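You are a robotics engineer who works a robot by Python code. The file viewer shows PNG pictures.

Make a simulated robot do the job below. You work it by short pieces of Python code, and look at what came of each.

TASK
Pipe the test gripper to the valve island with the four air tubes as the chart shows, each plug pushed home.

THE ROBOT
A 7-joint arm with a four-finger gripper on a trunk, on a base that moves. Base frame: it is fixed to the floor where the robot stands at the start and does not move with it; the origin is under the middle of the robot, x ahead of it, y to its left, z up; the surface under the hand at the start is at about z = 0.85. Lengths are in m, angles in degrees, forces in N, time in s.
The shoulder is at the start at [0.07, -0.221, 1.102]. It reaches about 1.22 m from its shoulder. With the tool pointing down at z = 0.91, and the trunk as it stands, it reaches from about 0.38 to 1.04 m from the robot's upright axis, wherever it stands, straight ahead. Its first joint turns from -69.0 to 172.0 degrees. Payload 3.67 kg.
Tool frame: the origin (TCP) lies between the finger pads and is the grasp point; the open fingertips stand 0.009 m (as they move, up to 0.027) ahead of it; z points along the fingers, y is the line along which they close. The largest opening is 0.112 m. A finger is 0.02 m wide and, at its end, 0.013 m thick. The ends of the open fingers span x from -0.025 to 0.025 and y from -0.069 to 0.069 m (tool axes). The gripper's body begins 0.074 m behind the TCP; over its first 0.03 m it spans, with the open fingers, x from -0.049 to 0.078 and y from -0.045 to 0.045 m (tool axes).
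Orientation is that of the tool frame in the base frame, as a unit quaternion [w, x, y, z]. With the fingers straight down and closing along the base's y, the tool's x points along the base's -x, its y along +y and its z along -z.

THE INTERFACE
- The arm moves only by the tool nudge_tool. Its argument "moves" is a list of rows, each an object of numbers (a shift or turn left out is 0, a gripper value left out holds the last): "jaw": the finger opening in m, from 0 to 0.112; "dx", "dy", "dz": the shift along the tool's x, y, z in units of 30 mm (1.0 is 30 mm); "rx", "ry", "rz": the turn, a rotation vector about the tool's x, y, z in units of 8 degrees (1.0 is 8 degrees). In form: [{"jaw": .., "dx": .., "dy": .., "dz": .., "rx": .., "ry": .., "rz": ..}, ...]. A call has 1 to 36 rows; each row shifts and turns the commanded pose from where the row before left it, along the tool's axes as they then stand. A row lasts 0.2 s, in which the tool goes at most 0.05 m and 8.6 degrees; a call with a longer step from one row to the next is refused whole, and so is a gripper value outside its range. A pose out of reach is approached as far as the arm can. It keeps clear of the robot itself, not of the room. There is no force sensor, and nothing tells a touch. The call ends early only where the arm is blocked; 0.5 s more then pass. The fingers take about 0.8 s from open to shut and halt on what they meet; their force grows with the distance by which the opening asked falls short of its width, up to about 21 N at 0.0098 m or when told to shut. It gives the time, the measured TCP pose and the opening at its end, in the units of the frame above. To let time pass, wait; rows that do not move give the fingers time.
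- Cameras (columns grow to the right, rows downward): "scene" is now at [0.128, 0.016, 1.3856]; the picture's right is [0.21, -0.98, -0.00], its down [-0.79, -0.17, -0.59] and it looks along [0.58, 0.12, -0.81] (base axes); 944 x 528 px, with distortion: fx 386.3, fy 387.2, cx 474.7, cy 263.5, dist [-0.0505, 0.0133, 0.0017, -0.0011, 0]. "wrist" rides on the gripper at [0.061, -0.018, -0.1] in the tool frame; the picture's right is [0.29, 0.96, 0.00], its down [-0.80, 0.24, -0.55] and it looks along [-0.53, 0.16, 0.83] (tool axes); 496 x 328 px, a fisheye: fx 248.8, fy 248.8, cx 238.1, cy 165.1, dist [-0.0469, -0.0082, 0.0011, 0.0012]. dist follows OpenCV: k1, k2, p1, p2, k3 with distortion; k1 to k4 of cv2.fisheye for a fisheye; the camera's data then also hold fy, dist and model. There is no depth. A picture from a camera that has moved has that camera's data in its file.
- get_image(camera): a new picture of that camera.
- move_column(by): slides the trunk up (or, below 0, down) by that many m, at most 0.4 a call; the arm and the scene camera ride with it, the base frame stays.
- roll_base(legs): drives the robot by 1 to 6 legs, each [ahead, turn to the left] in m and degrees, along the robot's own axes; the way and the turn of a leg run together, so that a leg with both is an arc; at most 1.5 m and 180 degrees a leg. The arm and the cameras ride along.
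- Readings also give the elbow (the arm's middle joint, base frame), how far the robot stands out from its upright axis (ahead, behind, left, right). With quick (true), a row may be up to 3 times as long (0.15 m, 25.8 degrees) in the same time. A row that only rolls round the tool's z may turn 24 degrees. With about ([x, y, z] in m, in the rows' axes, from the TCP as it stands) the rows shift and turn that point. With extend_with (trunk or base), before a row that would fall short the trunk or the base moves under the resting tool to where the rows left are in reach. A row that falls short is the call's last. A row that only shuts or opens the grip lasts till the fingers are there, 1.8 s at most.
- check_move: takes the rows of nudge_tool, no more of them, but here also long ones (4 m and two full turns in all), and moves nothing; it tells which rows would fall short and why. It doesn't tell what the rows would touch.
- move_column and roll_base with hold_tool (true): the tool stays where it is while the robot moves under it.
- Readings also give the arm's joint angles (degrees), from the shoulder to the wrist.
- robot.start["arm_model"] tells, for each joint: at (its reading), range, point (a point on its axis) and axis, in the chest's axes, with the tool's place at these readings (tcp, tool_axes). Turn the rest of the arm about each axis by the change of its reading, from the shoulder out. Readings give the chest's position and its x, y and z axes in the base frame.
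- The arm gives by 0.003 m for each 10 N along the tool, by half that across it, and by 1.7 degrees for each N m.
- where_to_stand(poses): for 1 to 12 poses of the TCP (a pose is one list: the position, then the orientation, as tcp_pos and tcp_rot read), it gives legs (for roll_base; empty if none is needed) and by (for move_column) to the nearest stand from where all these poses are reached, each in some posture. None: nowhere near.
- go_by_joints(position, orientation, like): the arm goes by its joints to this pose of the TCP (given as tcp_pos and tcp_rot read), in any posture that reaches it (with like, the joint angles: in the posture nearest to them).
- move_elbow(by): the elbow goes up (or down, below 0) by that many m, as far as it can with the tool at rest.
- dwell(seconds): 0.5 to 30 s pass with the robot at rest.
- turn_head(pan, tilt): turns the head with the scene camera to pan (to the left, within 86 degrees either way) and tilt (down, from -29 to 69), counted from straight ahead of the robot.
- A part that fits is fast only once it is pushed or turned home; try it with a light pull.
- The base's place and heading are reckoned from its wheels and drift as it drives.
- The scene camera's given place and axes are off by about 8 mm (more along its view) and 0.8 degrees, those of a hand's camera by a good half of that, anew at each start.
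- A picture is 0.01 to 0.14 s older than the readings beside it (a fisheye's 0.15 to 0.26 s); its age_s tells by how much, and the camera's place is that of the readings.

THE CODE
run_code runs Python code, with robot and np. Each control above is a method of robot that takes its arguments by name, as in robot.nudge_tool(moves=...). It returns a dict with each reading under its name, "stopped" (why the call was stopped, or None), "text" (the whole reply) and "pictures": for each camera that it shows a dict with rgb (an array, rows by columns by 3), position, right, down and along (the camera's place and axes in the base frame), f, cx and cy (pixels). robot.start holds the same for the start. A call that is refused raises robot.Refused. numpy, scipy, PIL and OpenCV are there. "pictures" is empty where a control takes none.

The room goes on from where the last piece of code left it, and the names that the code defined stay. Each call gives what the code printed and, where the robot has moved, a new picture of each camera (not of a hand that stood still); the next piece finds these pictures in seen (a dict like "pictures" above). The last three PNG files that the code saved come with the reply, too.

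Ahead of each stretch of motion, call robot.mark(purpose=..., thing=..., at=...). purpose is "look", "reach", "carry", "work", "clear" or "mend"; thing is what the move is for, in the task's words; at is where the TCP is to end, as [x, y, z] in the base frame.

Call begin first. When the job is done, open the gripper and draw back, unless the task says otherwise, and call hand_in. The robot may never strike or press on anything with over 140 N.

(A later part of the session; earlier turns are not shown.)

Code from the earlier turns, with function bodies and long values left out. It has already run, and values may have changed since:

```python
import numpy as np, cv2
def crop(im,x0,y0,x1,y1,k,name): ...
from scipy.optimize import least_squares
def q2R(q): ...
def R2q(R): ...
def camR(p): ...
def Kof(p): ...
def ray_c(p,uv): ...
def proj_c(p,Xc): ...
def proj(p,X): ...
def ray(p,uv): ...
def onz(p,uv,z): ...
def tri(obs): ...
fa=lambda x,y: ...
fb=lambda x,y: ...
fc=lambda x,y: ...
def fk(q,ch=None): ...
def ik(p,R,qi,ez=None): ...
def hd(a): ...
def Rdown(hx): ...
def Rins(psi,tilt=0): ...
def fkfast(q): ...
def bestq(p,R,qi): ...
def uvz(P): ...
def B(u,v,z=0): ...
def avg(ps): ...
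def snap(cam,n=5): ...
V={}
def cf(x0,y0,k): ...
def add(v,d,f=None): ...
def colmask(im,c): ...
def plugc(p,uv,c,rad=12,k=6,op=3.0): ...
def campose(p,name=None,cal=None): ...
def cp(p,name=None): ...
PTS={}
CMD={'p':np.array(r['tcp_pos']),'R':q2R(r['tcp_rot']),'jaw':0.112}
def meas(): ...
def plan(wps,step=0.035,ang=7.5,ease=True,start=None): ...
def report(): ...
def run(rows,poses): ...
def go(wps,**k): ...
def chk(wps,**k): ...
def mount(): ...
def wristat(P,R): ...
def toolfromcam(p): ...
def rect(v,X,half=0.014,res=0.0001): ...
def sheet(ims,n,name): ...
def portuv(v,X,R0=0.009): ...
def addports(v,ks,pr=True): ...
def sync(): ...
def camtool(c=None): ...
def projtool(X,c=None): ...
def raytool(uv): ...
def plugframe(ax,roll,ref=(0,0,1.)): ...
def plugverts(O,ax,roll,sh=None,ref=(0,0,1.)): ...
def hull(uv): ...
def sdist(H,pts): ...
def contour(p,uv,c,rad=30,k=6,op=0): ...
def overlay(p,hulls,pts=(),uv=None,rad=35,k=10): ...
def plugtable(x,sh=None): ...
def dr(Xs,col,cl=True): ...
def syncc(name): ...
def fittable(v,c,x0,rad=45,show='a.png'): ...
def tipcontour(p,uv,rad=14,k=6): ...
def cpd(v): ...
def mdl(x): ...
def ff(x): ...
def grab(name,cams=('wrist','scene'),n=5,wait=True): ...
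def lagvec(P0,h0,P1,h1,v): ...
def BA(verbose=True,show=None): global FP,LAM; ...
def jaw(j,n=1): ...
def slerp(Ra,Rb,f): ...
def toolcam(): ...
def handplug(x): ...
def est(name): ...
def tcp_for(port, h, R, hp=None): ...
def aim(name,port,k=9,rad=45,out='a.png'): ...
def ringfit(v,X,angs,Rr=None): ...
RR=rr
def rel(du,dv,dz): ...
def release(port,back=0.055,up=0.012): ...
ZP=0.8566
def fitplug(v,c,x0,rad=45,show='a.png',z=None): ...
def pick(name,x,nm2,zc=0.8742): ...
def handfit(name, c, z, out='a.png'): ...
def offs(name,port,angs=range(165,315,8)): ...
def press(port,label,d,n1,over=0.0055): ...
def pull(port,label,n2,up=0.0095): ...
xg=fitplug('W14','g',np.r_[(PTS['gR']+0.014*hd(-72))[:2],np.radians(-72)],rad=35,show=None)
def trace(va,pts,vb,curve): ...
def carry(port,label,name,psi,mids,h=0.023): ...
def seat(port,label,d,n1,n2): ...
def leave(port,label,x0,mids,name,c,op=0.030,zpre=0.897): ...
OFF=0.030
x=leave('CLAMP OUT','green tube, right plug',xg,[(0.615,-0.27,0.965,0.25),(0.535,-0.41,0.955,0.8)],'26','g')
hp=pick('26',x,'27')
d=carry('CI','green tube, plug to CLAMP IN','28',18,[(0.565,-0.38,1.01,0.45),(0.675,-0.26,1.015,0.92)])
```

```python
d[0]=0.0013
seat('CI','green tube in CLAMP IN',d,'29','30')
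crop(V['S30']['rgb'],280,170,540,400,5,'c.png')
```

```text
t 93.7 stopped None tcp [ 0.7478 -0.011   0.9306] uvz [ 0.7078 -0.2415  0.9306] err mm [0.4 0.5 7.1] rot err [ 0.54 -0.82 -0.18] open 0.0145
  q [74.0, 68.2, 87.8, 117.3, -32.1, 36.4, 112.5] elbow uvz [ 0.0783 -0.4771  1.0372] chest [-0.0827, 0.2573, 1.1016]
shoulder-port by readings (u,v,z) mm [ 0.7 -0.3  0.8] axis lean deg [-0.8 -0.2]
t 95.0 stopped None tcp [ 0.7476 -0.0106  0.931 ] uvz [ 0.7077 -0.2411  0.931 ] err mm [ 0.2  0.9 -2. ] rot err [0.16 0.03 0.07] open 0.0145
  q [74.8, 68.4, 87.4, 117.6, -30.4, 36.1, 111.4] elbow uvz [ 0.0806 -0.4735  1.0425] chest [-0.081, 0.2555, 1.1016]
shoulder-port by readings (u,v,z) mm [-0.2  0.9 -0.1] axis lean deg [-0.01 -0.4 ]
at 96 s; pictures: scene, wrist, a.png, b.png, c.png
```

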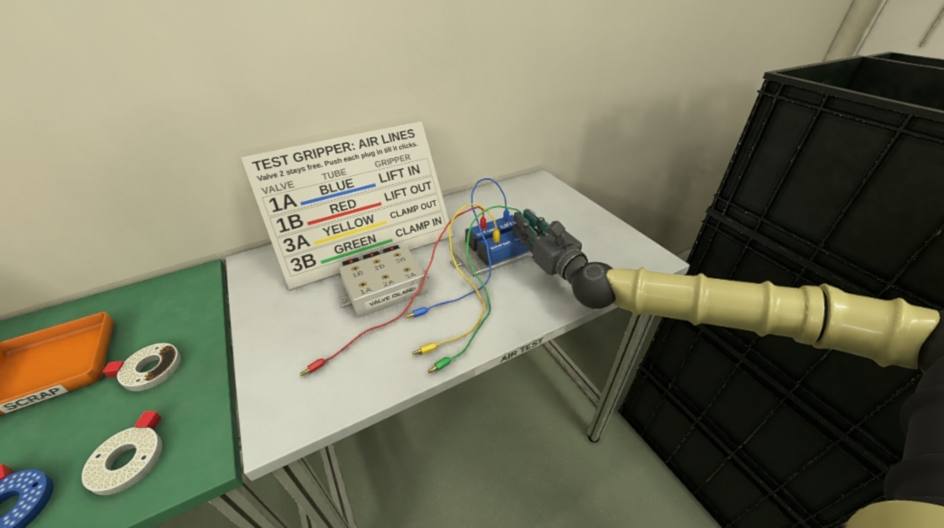

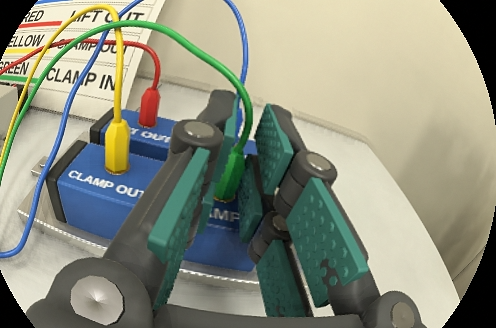

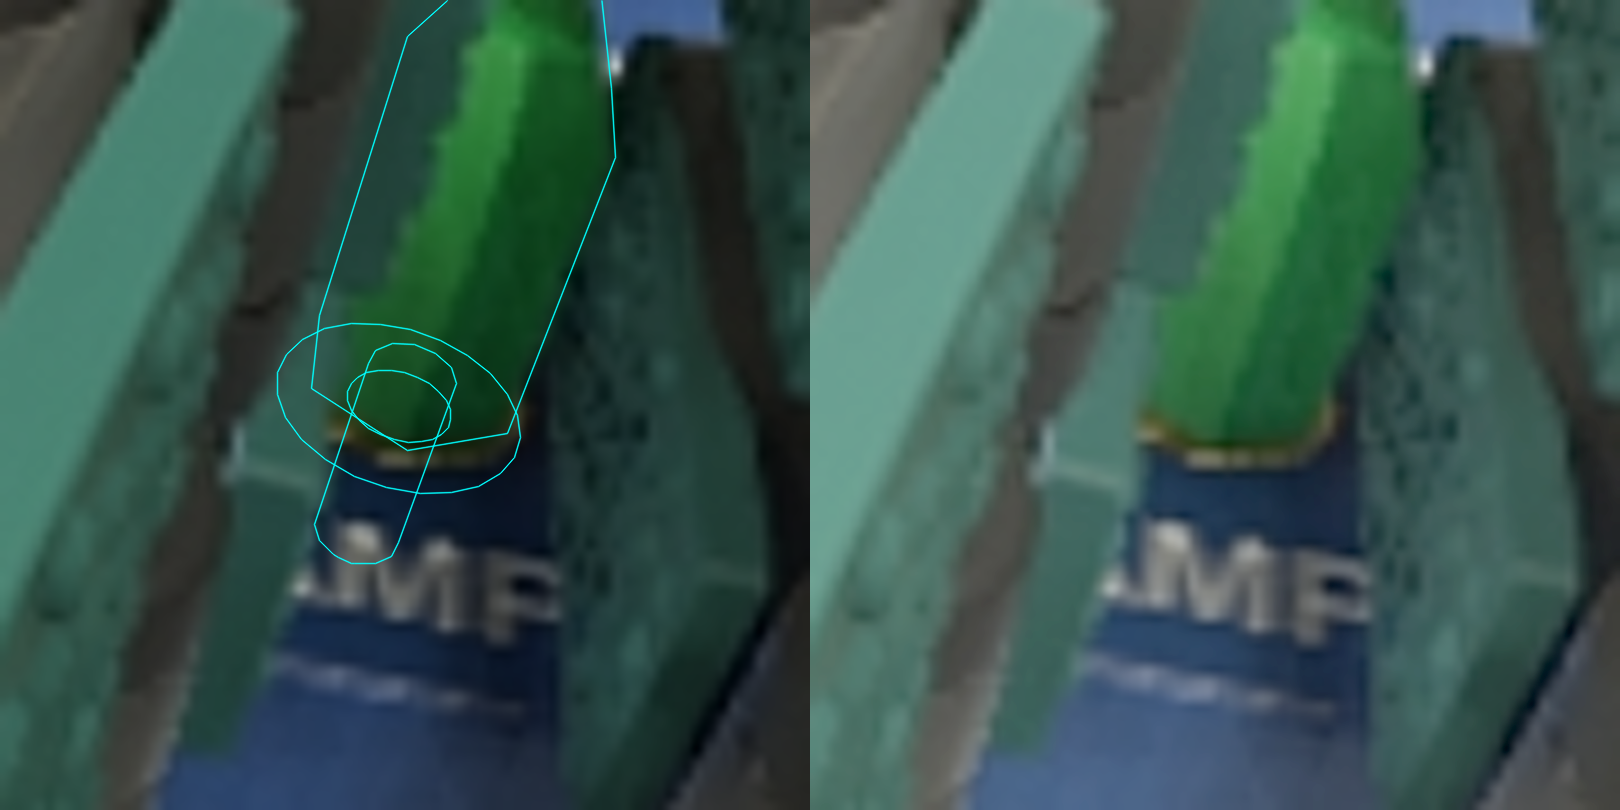

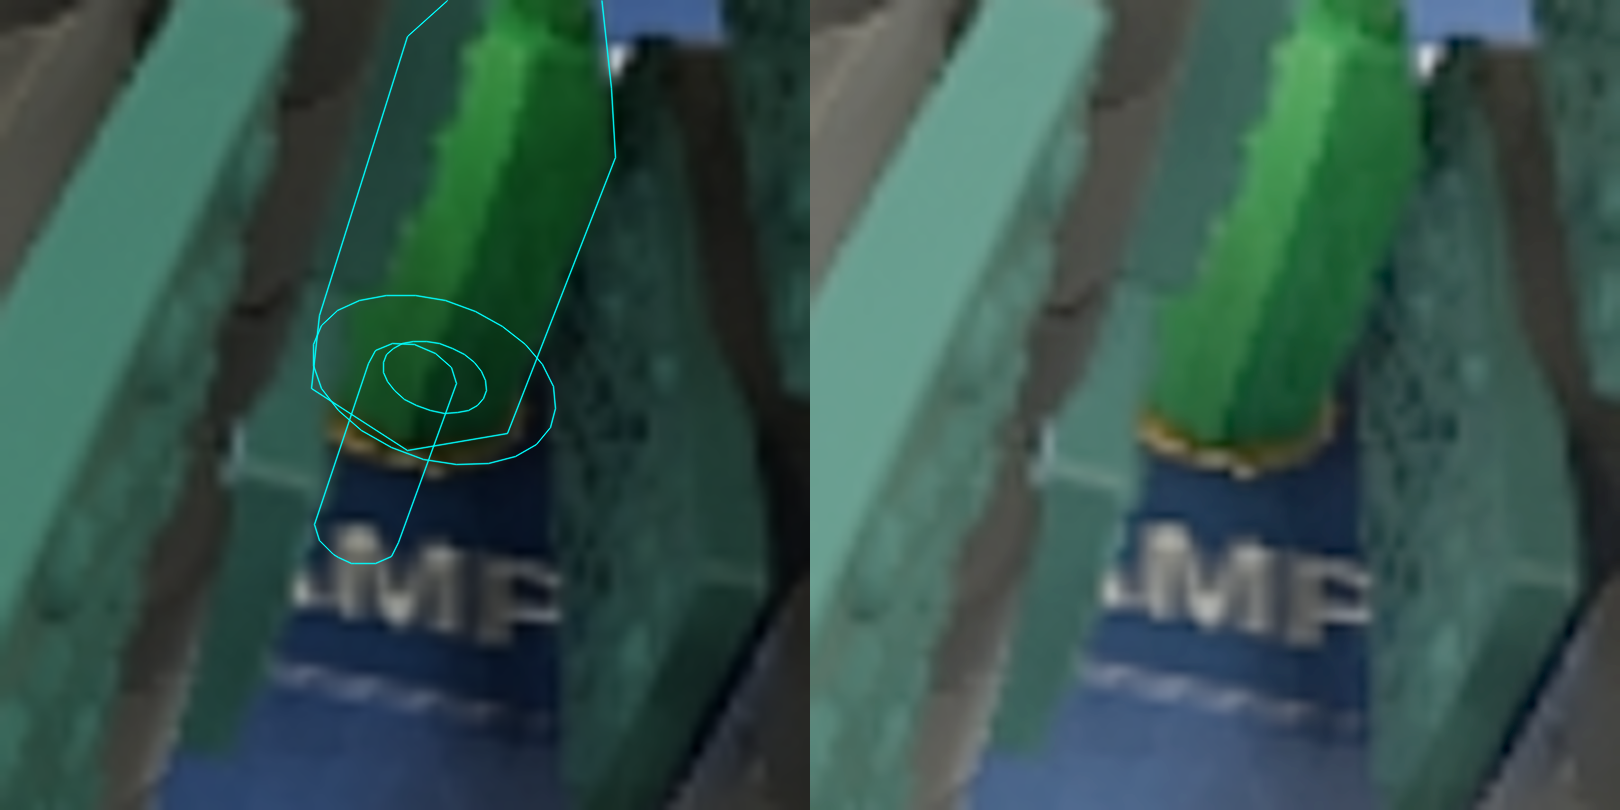

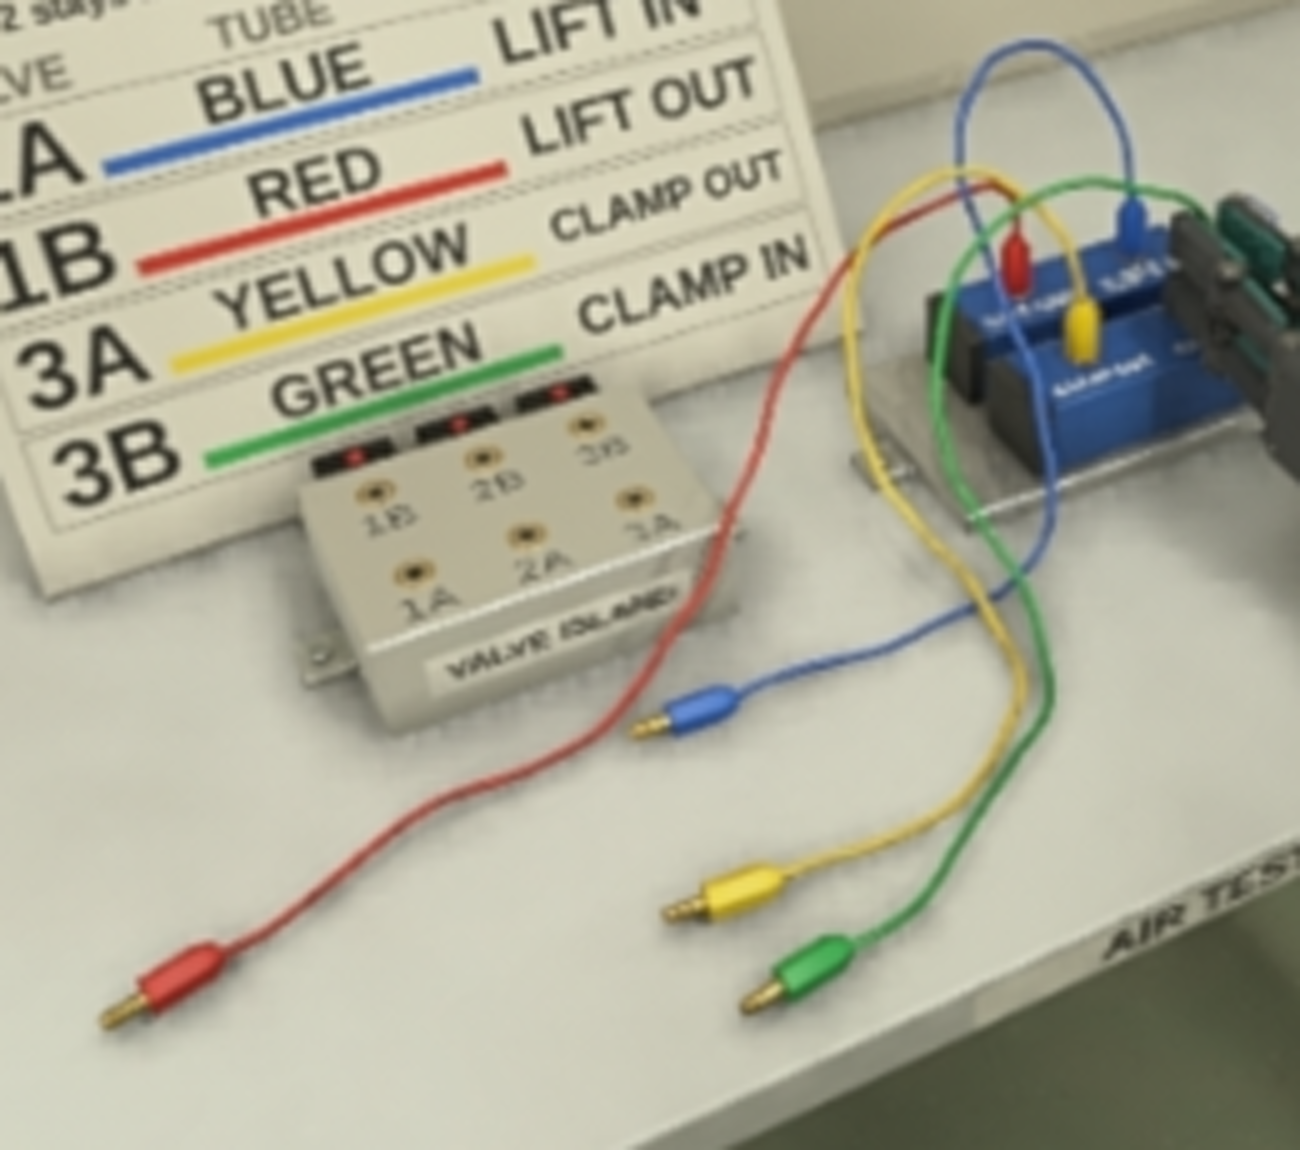

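```python
def sceneplug(v,tip,rear,f):
    P=onz(cp(V[v]),[f(*tip),f(*rear)],ZP); a=P[0]-P[1]; L=np.linalg.norm(a); a/=L; sh=(P[0]+P[1])/2+a*0.0065
    print('len',L.round(4),'shoulder uv',uvz(sh)[0][:2],'heading',np.degrees(np.arctan2(a[1],a[0])).round(1)); return np.r_[sh[:2],np.arctan2(a[1],a[0])]
fS=cf(280,170,5)
xgL=sceneplug('S30',(742,1008),(853,945),fS); xyL=sceneplug('S30',(664,914),(785,877),fS); xrL=sceneplug('S30',(101,1025),(226,952),fS); xbL=sceneplug('S30',(629,733),(741,695),fS)
g=uvz(np.r_[xgL[:2],0]-OFF*hd(np.degrees(xgL[2])))[0]
x=leave('CLAMP IN','green tube, left plug',xgL,[(0.60,-0.19,0.985,0.22),(0.54,-0.02,0.975,0.8)],'31','g',op=0.027)
```

```text
len 0.0446 shoulder uv [0.5177 0.0701] heading 114.4
len 0.0447 shoulder uv [0.5632 0.0783] heading 100.5
len 0.0453 shoulder uv [0.6175 0.2626] heading 120.6
len 0.0463 shoulder uv [0.6514 0.0565] heading 104.9
24 every row is in reach
t 97.3 stopped None tcp [ 0.7042 -0.0273  0.942 ] uvz [ 0.6613 -0.2436  0.942 ] err mm [-0.4 -1.9  2. ] rot err [ 0.47  0.16 -0.1 ] open 0.0275
  q [75.0, 73.2, 86.7, 123.0, -30.5, 36.7, 111.2] elbow uvz [ 0.0351 -0.479   1.0526] chest [-0.0832, 0.2564, 1.1011]
t 101.4 stopped None tcp [0.4837 0.2004 0.9001] uvz [0.522  0.0411 0.9001] err mm [0.6 1.1 3.1] rot err [ 0.25 -0.03 -0.04] open 0.0275
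  q [88.0, 42.3, 95.0, 126.6, 90.9, 93.5, 151.4] elbow uvz [ 0.3062 -0.3913  1.0907] chest [-0.0812, 0.2576, 1.1]
shoulder [0.4732 0.2281] uv [0.5205 0.0707] heading 116.7 roll 28.0
at 102 s; pictures: scene, wrist, a.png
```

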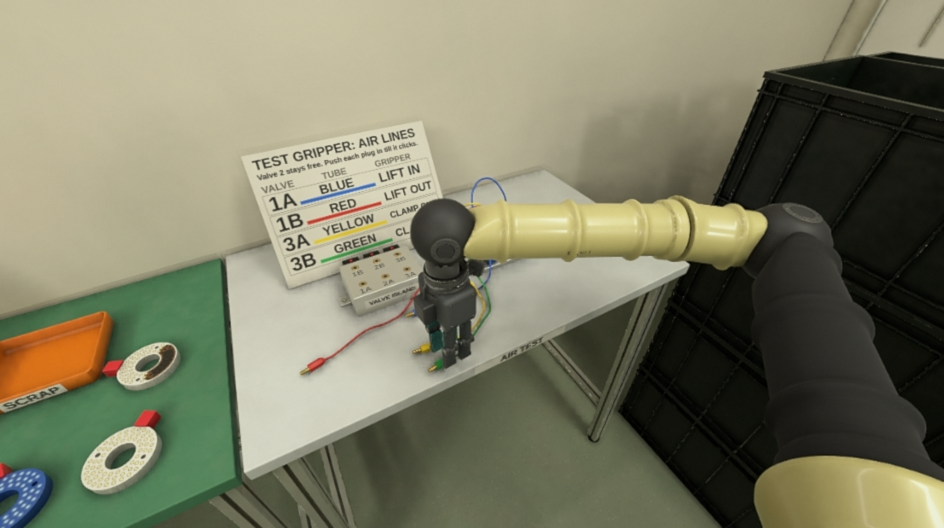

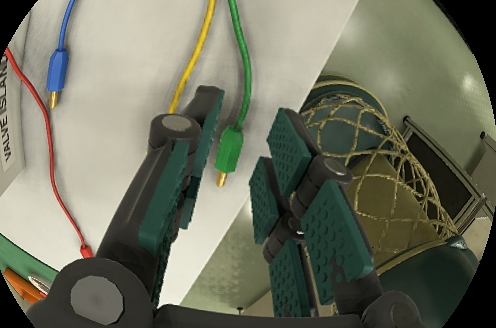

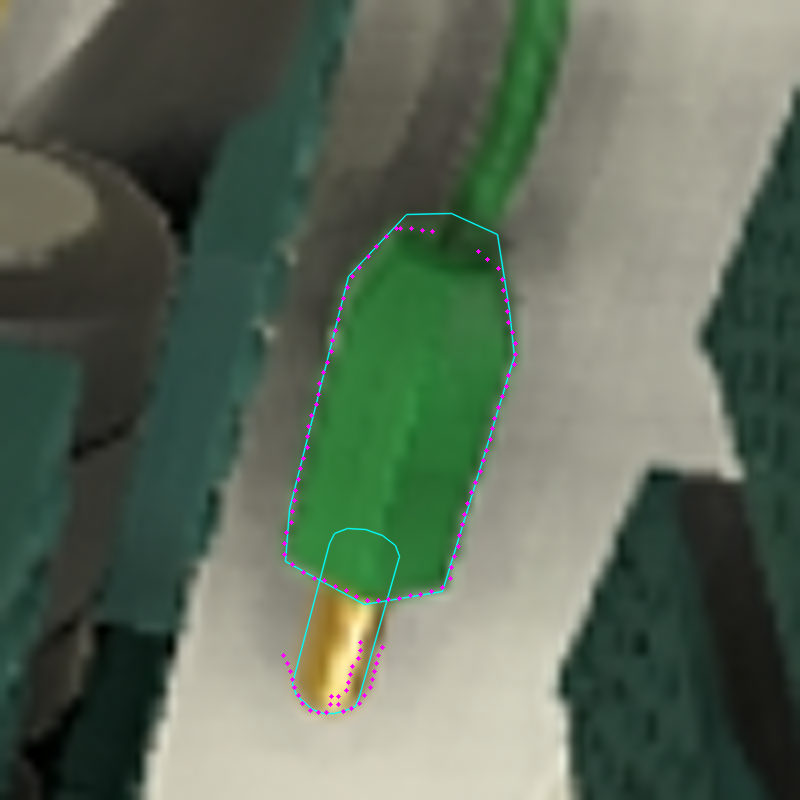

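```python
hx=np.degrees(x[2])+180; G=np.r_[x[:2],0]+OFF*hd(hx); Rb=Rdown(hx)
m=colmask(V['W31']['f32'],'y'); pts=[]
for yy in (20,40,60,80,95,108):
    row=np.clip(m[yy,160:225]-0.15,0,None); pts.append((160+(row*np.arange(65)).sum()/row.sum(),yy))
P=onz(cp(V['W31']),pts,0.852); print(np.c_[pts,((P-G)@Rb)[:,:2]])
crop(V['S31']['rgb'],400,240,510,380,8,'a.png')
```

```text
[[206.9978  20.       0.0553  -0.03  ]
 [200.6077  40.       0.0434  -0.0307]
 [192.8045  60.       0.0312  -0.0324]
 [182.9344  80.       0.0184  -0.0357]
 [176.5973  95.       0.0086  -0.0378]
 [171.9586 108.      -0.0001  -0.0393]]
at 102 s; pictures: a.png
```

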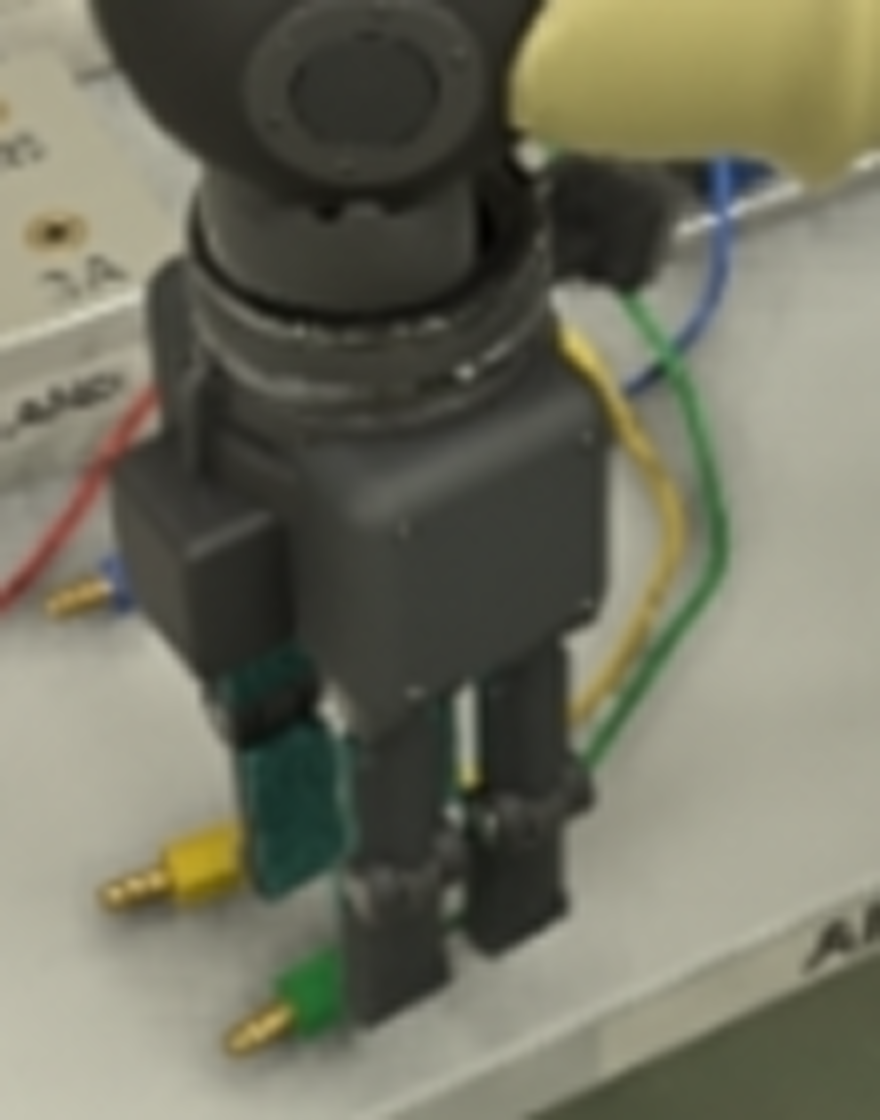

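```python
hp=pick('31',x,'32'); HP=handfit('32','g',hp[2])
```

```text
shift mm [2.6 0.8]
t 103.1 stopped None tcp [0.486  0.2004 0.8774] uvz [0.5241 0.0404 0.8774] err mm [-0.7 -0.9  3.2] rot err [-0.16 -0.04 -0.01] open 0.0275
  q [86.0, 42.2, 94.0, 126.1, 88.4, 92.9, 148.5] elbow uvz [ 0.3066 -0.3887  1.0781] chest [-0.0829, 0.2576, 1.103]
t 104.3 stopped None tcp [0.4873 0.2006 0.8773] uvz [0.5254 0.0402 0.8773] err mm [ 0.6 -0.7  3.1] rot err [-0.22 -0.13 -0.01] open 0.0145
  q [86.2, 42.1, 93.8, 126.0, 88.3, 92.9, 148.6] elbow uvz [ 0.3063 -0.3863  1.0748] chest [-0.0827, 0.2578, 1.1026]
expected shoulder in tool [-0.031   0.0005  0.0201]
held [-0.0323  0.0003  0.0219  0.5981]
at 105 s; pictures: scene, wrist, a.png
```

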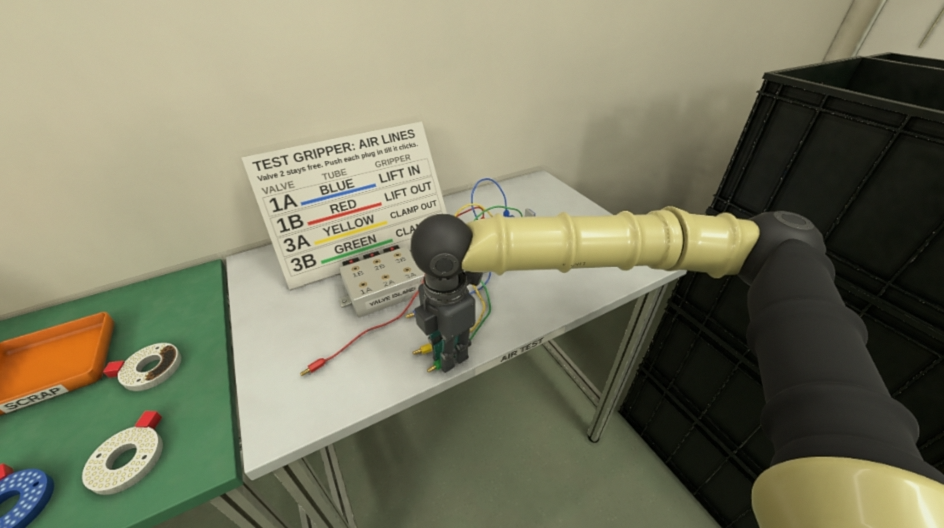

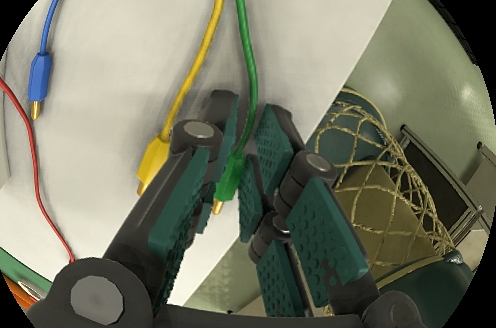

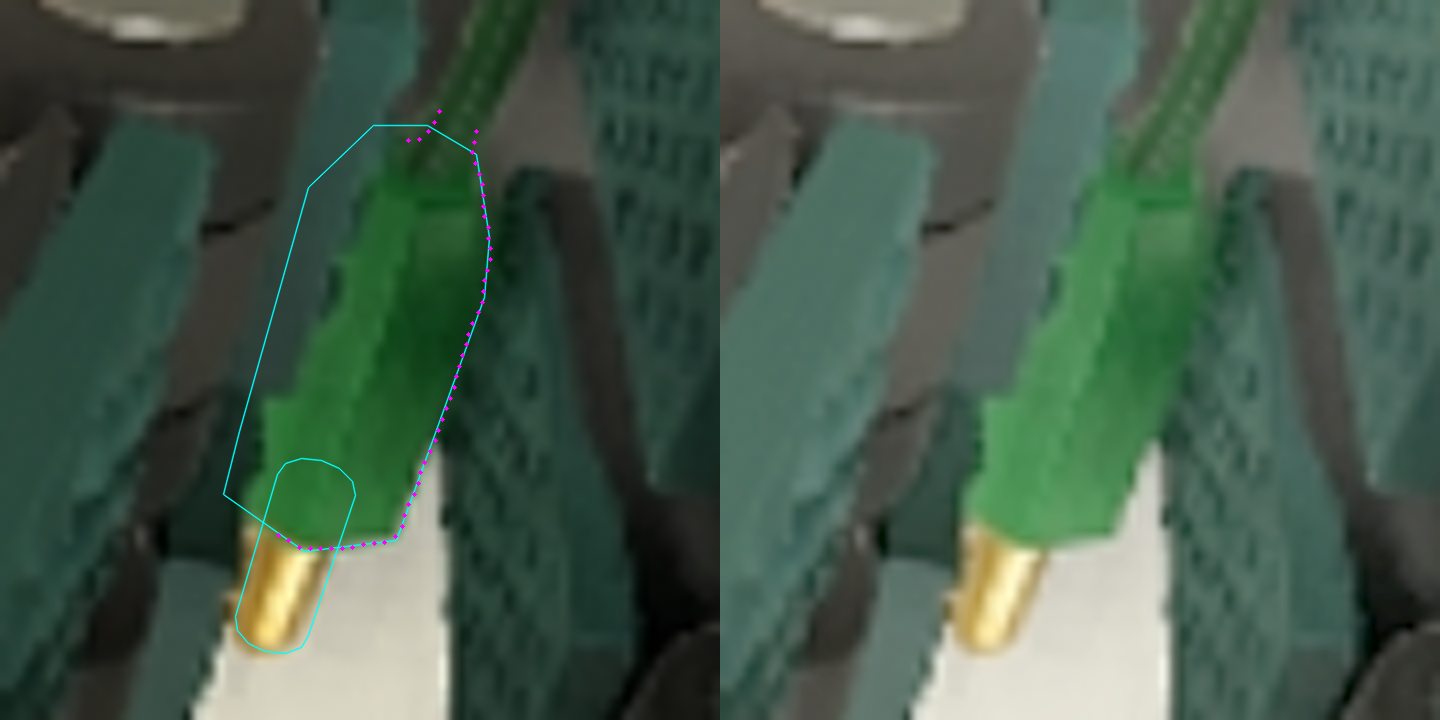

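```python
HP=np.array([-0.0320,-0.0001,0.0200]); ADJ=B(0,0,0)
d=carry('3B','green tube, plug to 3B','33',18,[(0.59,0.04,1.0,0.45),(0.73,0.035,1.015,0.92)],h=0.025)
crop(V['S33']['rgb'],300,150,600,390,5,'b.png')
```

```text
19 every row is in reach
t 109.1 stopped None tcp [0.7193 0.2702 0.9543] uvz [0.7676 0.0347 0.9543] err mm [-1.7  0.1 -2.4] rot err [-0.41  0.02 -0.18] open 0.0145
  q [97.6, 36.5, 62.5, 120.4, -15.5, 69.2, 114.0] elbow uvz [ 0.3421 -0.359   1.1453] chest [-0.0829, 0.2574, 1.1031]
shoulder-port by readings (u,v,z) mm [-1.   0.7 22.9] axis lean deg [0.24 0.4 ]
shoulder - ring by camera [-1.83 -0.14 23.25] by readings [-0.96  0.72 22.85] n 19 res 0.1
at 110 s; pictures: scene, wrist, a.png, b.png
```

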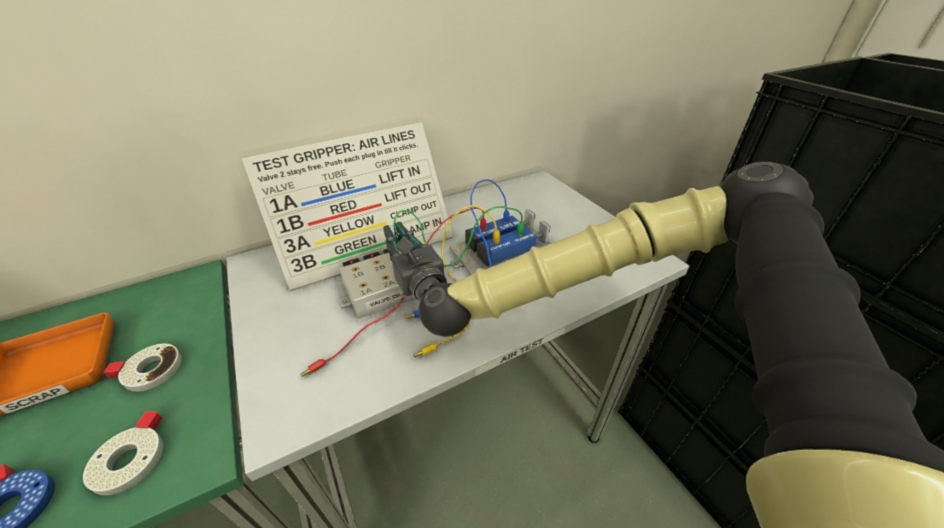

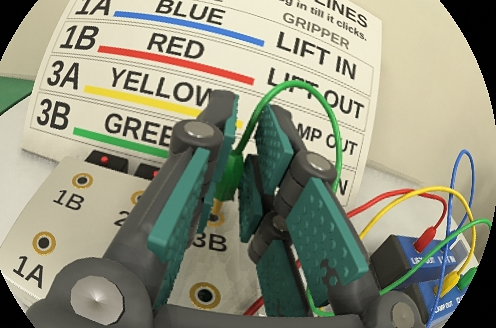

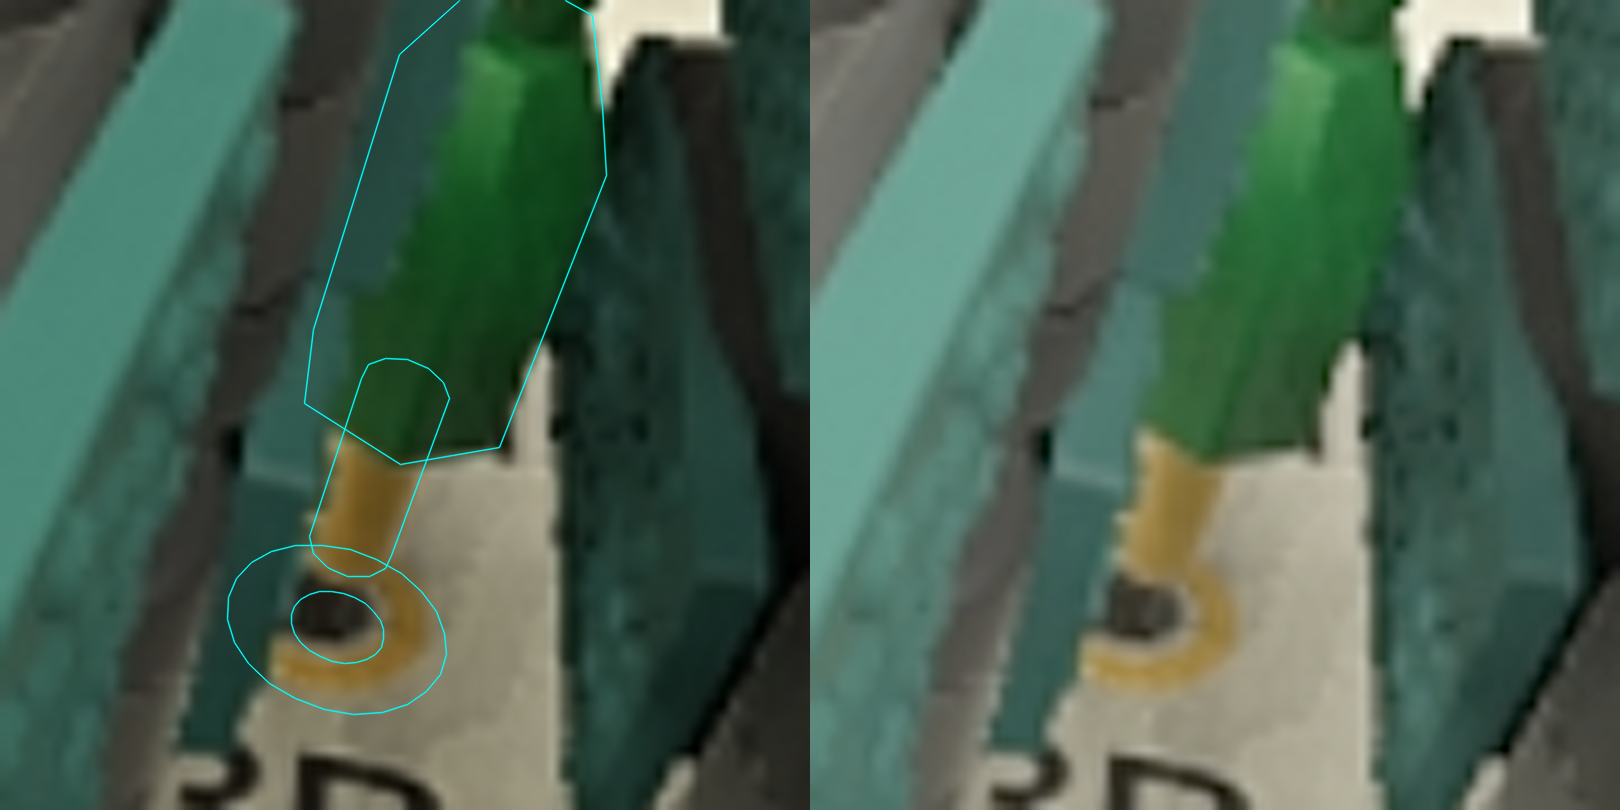

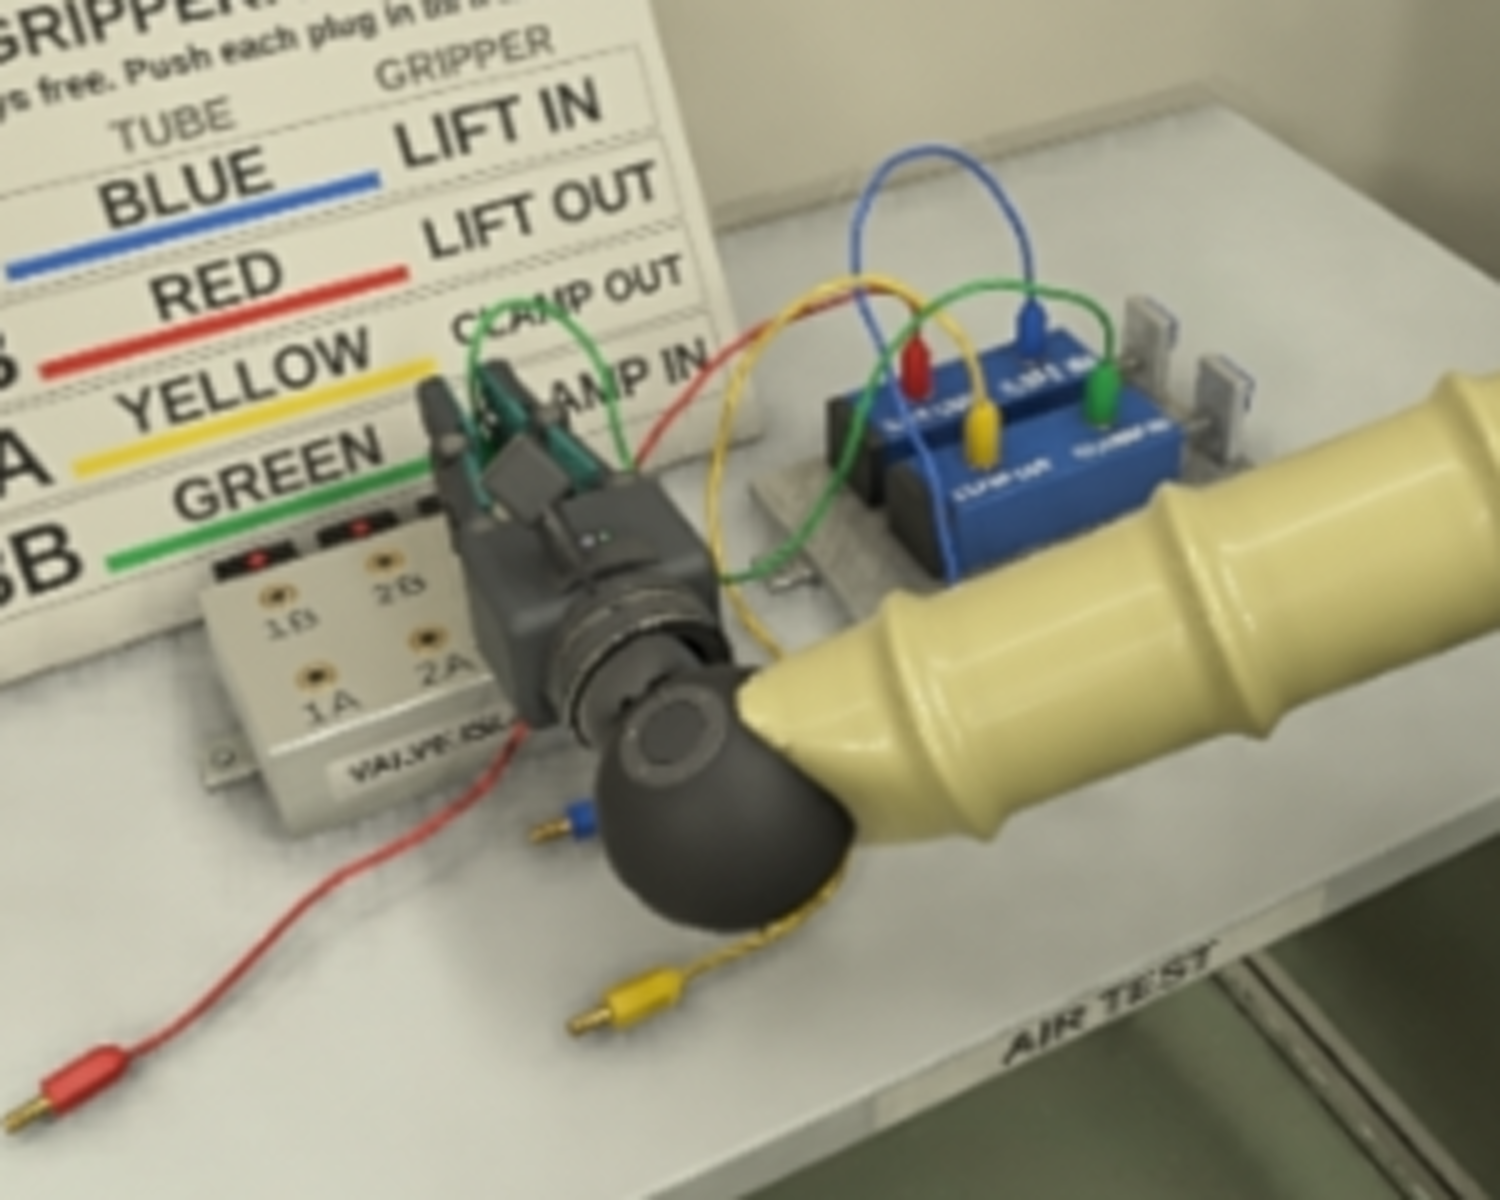

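```python
def pnp(name,port,full,angs=range(165,315,8)):
    v='W'+name; p=cp(V[v]); uv={}
    for k in full: X,rr,n,e=ringfit(v,PTS[k],range(0,360,10)); uv[k]=proj(p,X)[0]; h=portuv(v,PTS[k],0.004); print(k,'ring',(uvz(X-PTS[k])[0]*1000).round(2),'r',round(rr*1000,2),n,'hole',(uvz(h[1]-PTS[k])[0]*1000).round(2))
    X,_,n,e=ringfit(v,PTS[port],angs,RR); uv[port]=proj(p,X)[0]; print(port,'ring',(uvz(X-PTS[port])[0]*1000).round(2),n)
    Rc=camR(p); ks=list(uv)
    def f(x): return np.r_[((proj_c(p,(np.array([PTS[k] for k in ks])-p['position']-x[:3])@(cv2.Rodrigues(x[3:])[0]@Rc))-np.array([uv[k] for k in ks]))/0.3).ravel(),x[:3]/.0012,x[3:]/.003]
    o=least_squares(f,np.zeros(6),x_scale=.001); P,R=toolfromcam(V[v]); dR=cv2.Rodrigues(o.x[3:])[0]
    sh=p['position']+o.x[:3]+dR@(P+R@HP-p['position']); d=uvz(sh-PTS[port])[0]; print('pnp shoulder-port',(d*1000).round(2),o.x,o.fun[:-6].round(1)); return d
d2=pnp('33','3B',['3A','1A','1B'])
```

```text
3A ring [1.29 1.71 0.  ] r 8.05 36 hole [1.54 1.64 0.  ]
1A ring [1.75 1.93 0.  ] r 8.05 36 hole [1.89 2.03 0.  ]
1B ring [2.23 1.87 0.  ] r 8.19 36 hole [2.37 1.94 0.  ]
3B ring [1.58 1.36 0.  ] 19
pnp shoulder-port [-1.44 -0.22 22.89] [-0.0006 -0.0018 -0.0002 -0.0028  0.001   0.0029] [ 0.7 -0.3 -0.2  0.  -0.3  0.5 -0.3 -0.1]
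at 110 s; pictures: none, as the robot has not moved
```

```python
def press(port,label,d,n1,over=0.0055):
    robot.mark(purpose='work',thing=label+', press plug home',at=list(tcp_for(port,0,CMD['R'])))
    go([(rel(-d[0],-d[1],-0.003),CMD['R']),(rel(-d[0],-d[1],-d[2]-over),CMD['R'])],step=0.0045,ease=False); grab(n1); aim(n1,port,out='a.png')
d=np.array([-0.0014,-0.0001,0.023])
seat('3B','green tube in 3B',d,'34','35')
crop(V['S35']['rgb'],280,170,540,400,5,'c.png')
```

```text
t 111.3 stopped None tcp [0.7205 0.2711 0.9327] uvz [0.769  0.0352 0.9327] err mm [-1.8  0.5  4.5] rot err [-0.42 -0.48 -0.42] open 0.0145
  q [95.6, 35.9, 61.9, 119.3, -18.2, 69.8, 115.1] elbow uvz [ 0.3492 -0.3531  1.1276] chest [-0.0832, 0.2573, 1.1042]
shoulder-port by readings (u,v,z) mm [0.5 0.9 1.3] axis lean deg [-0.34  0.48]
Traceback (most recent call last):
  File "code55", line 7, in <module>
    crop(V['S35']['rgb'],280,170,540,400,5,'c.png')
         ~^^^^^^^
KeyError: 'S35'
at 112 s; pictures: scene, wrist, a.png
```

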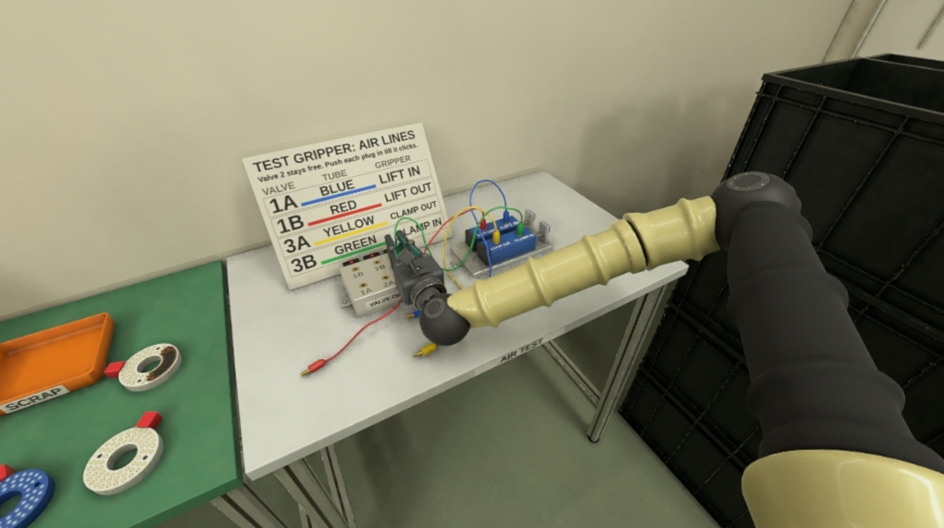

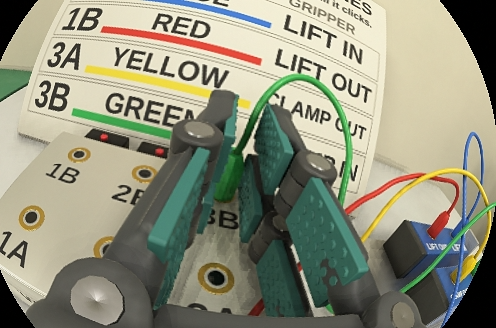

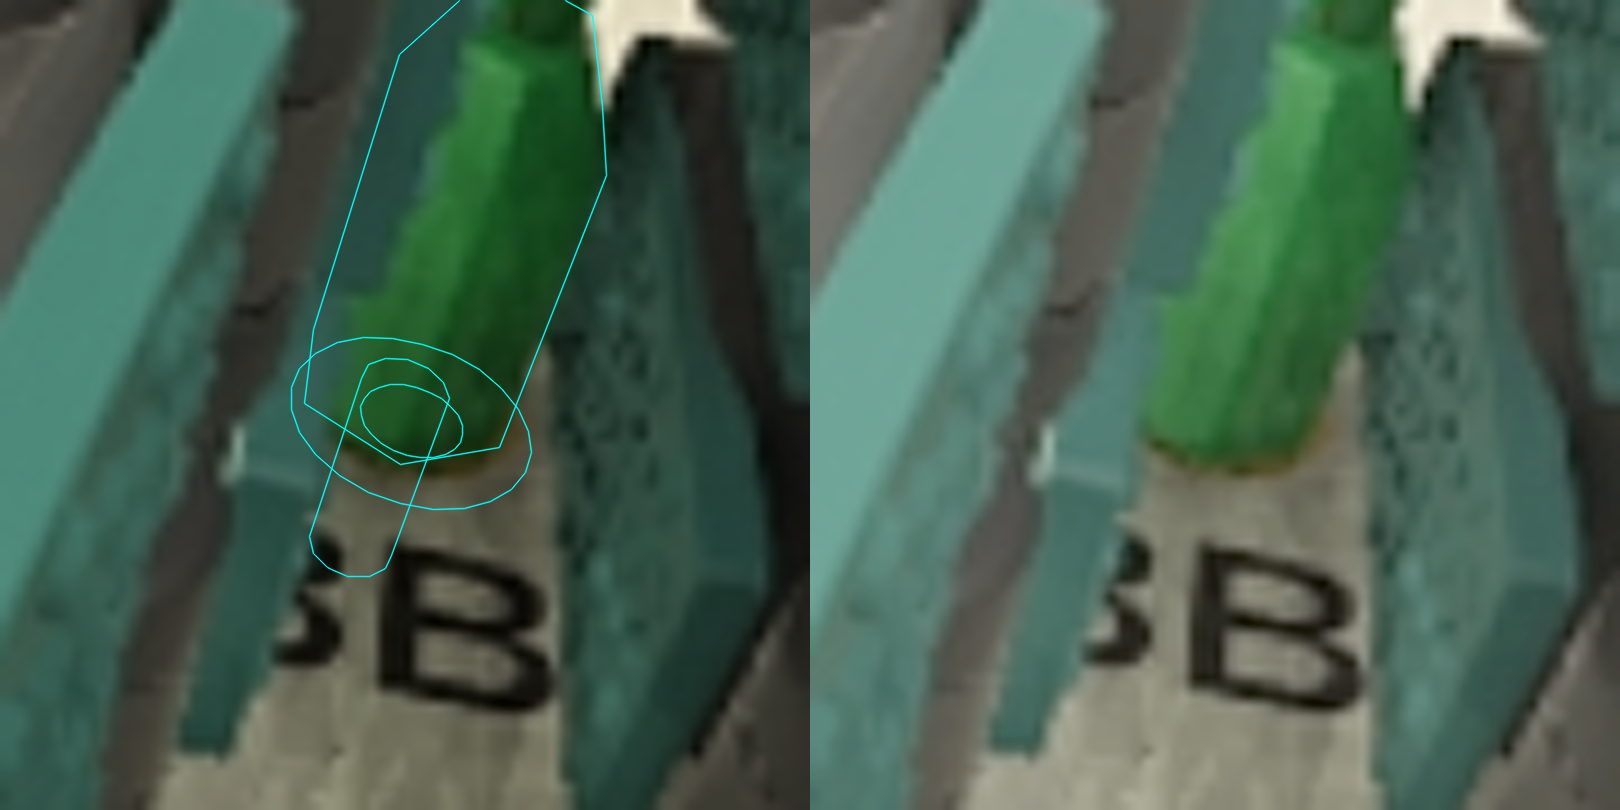

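```python
pull('3B','green tube in 3B','35',up=0.0105)
crop(V['S35']['rgb'],280,170,540,400,5,'c.png')
```

```text
t 112.9 stopped None tcp [0.7217 0.2704 0.9358] uvz [0.7699 0.0341 0.9358] err mm [-0.6 -0.2 -2.9] rot err [-0.22  0.87 -0.02] open 0.0145
  q [96.2, 36.2, 62.2, 119.6, -16.6, 69.0, 114.9] elbow uvz [ 0.3455 -0.3534  1.1339] chest [-0.0821, 0.2574, 1.1029]
shoulder-port by readings (u,v,z) mm [0.5 0.1 4.4] axis lean deg [ 0.65 -0.04]
at 113 s; pictures: scene, wrist, b.png, c.png
```

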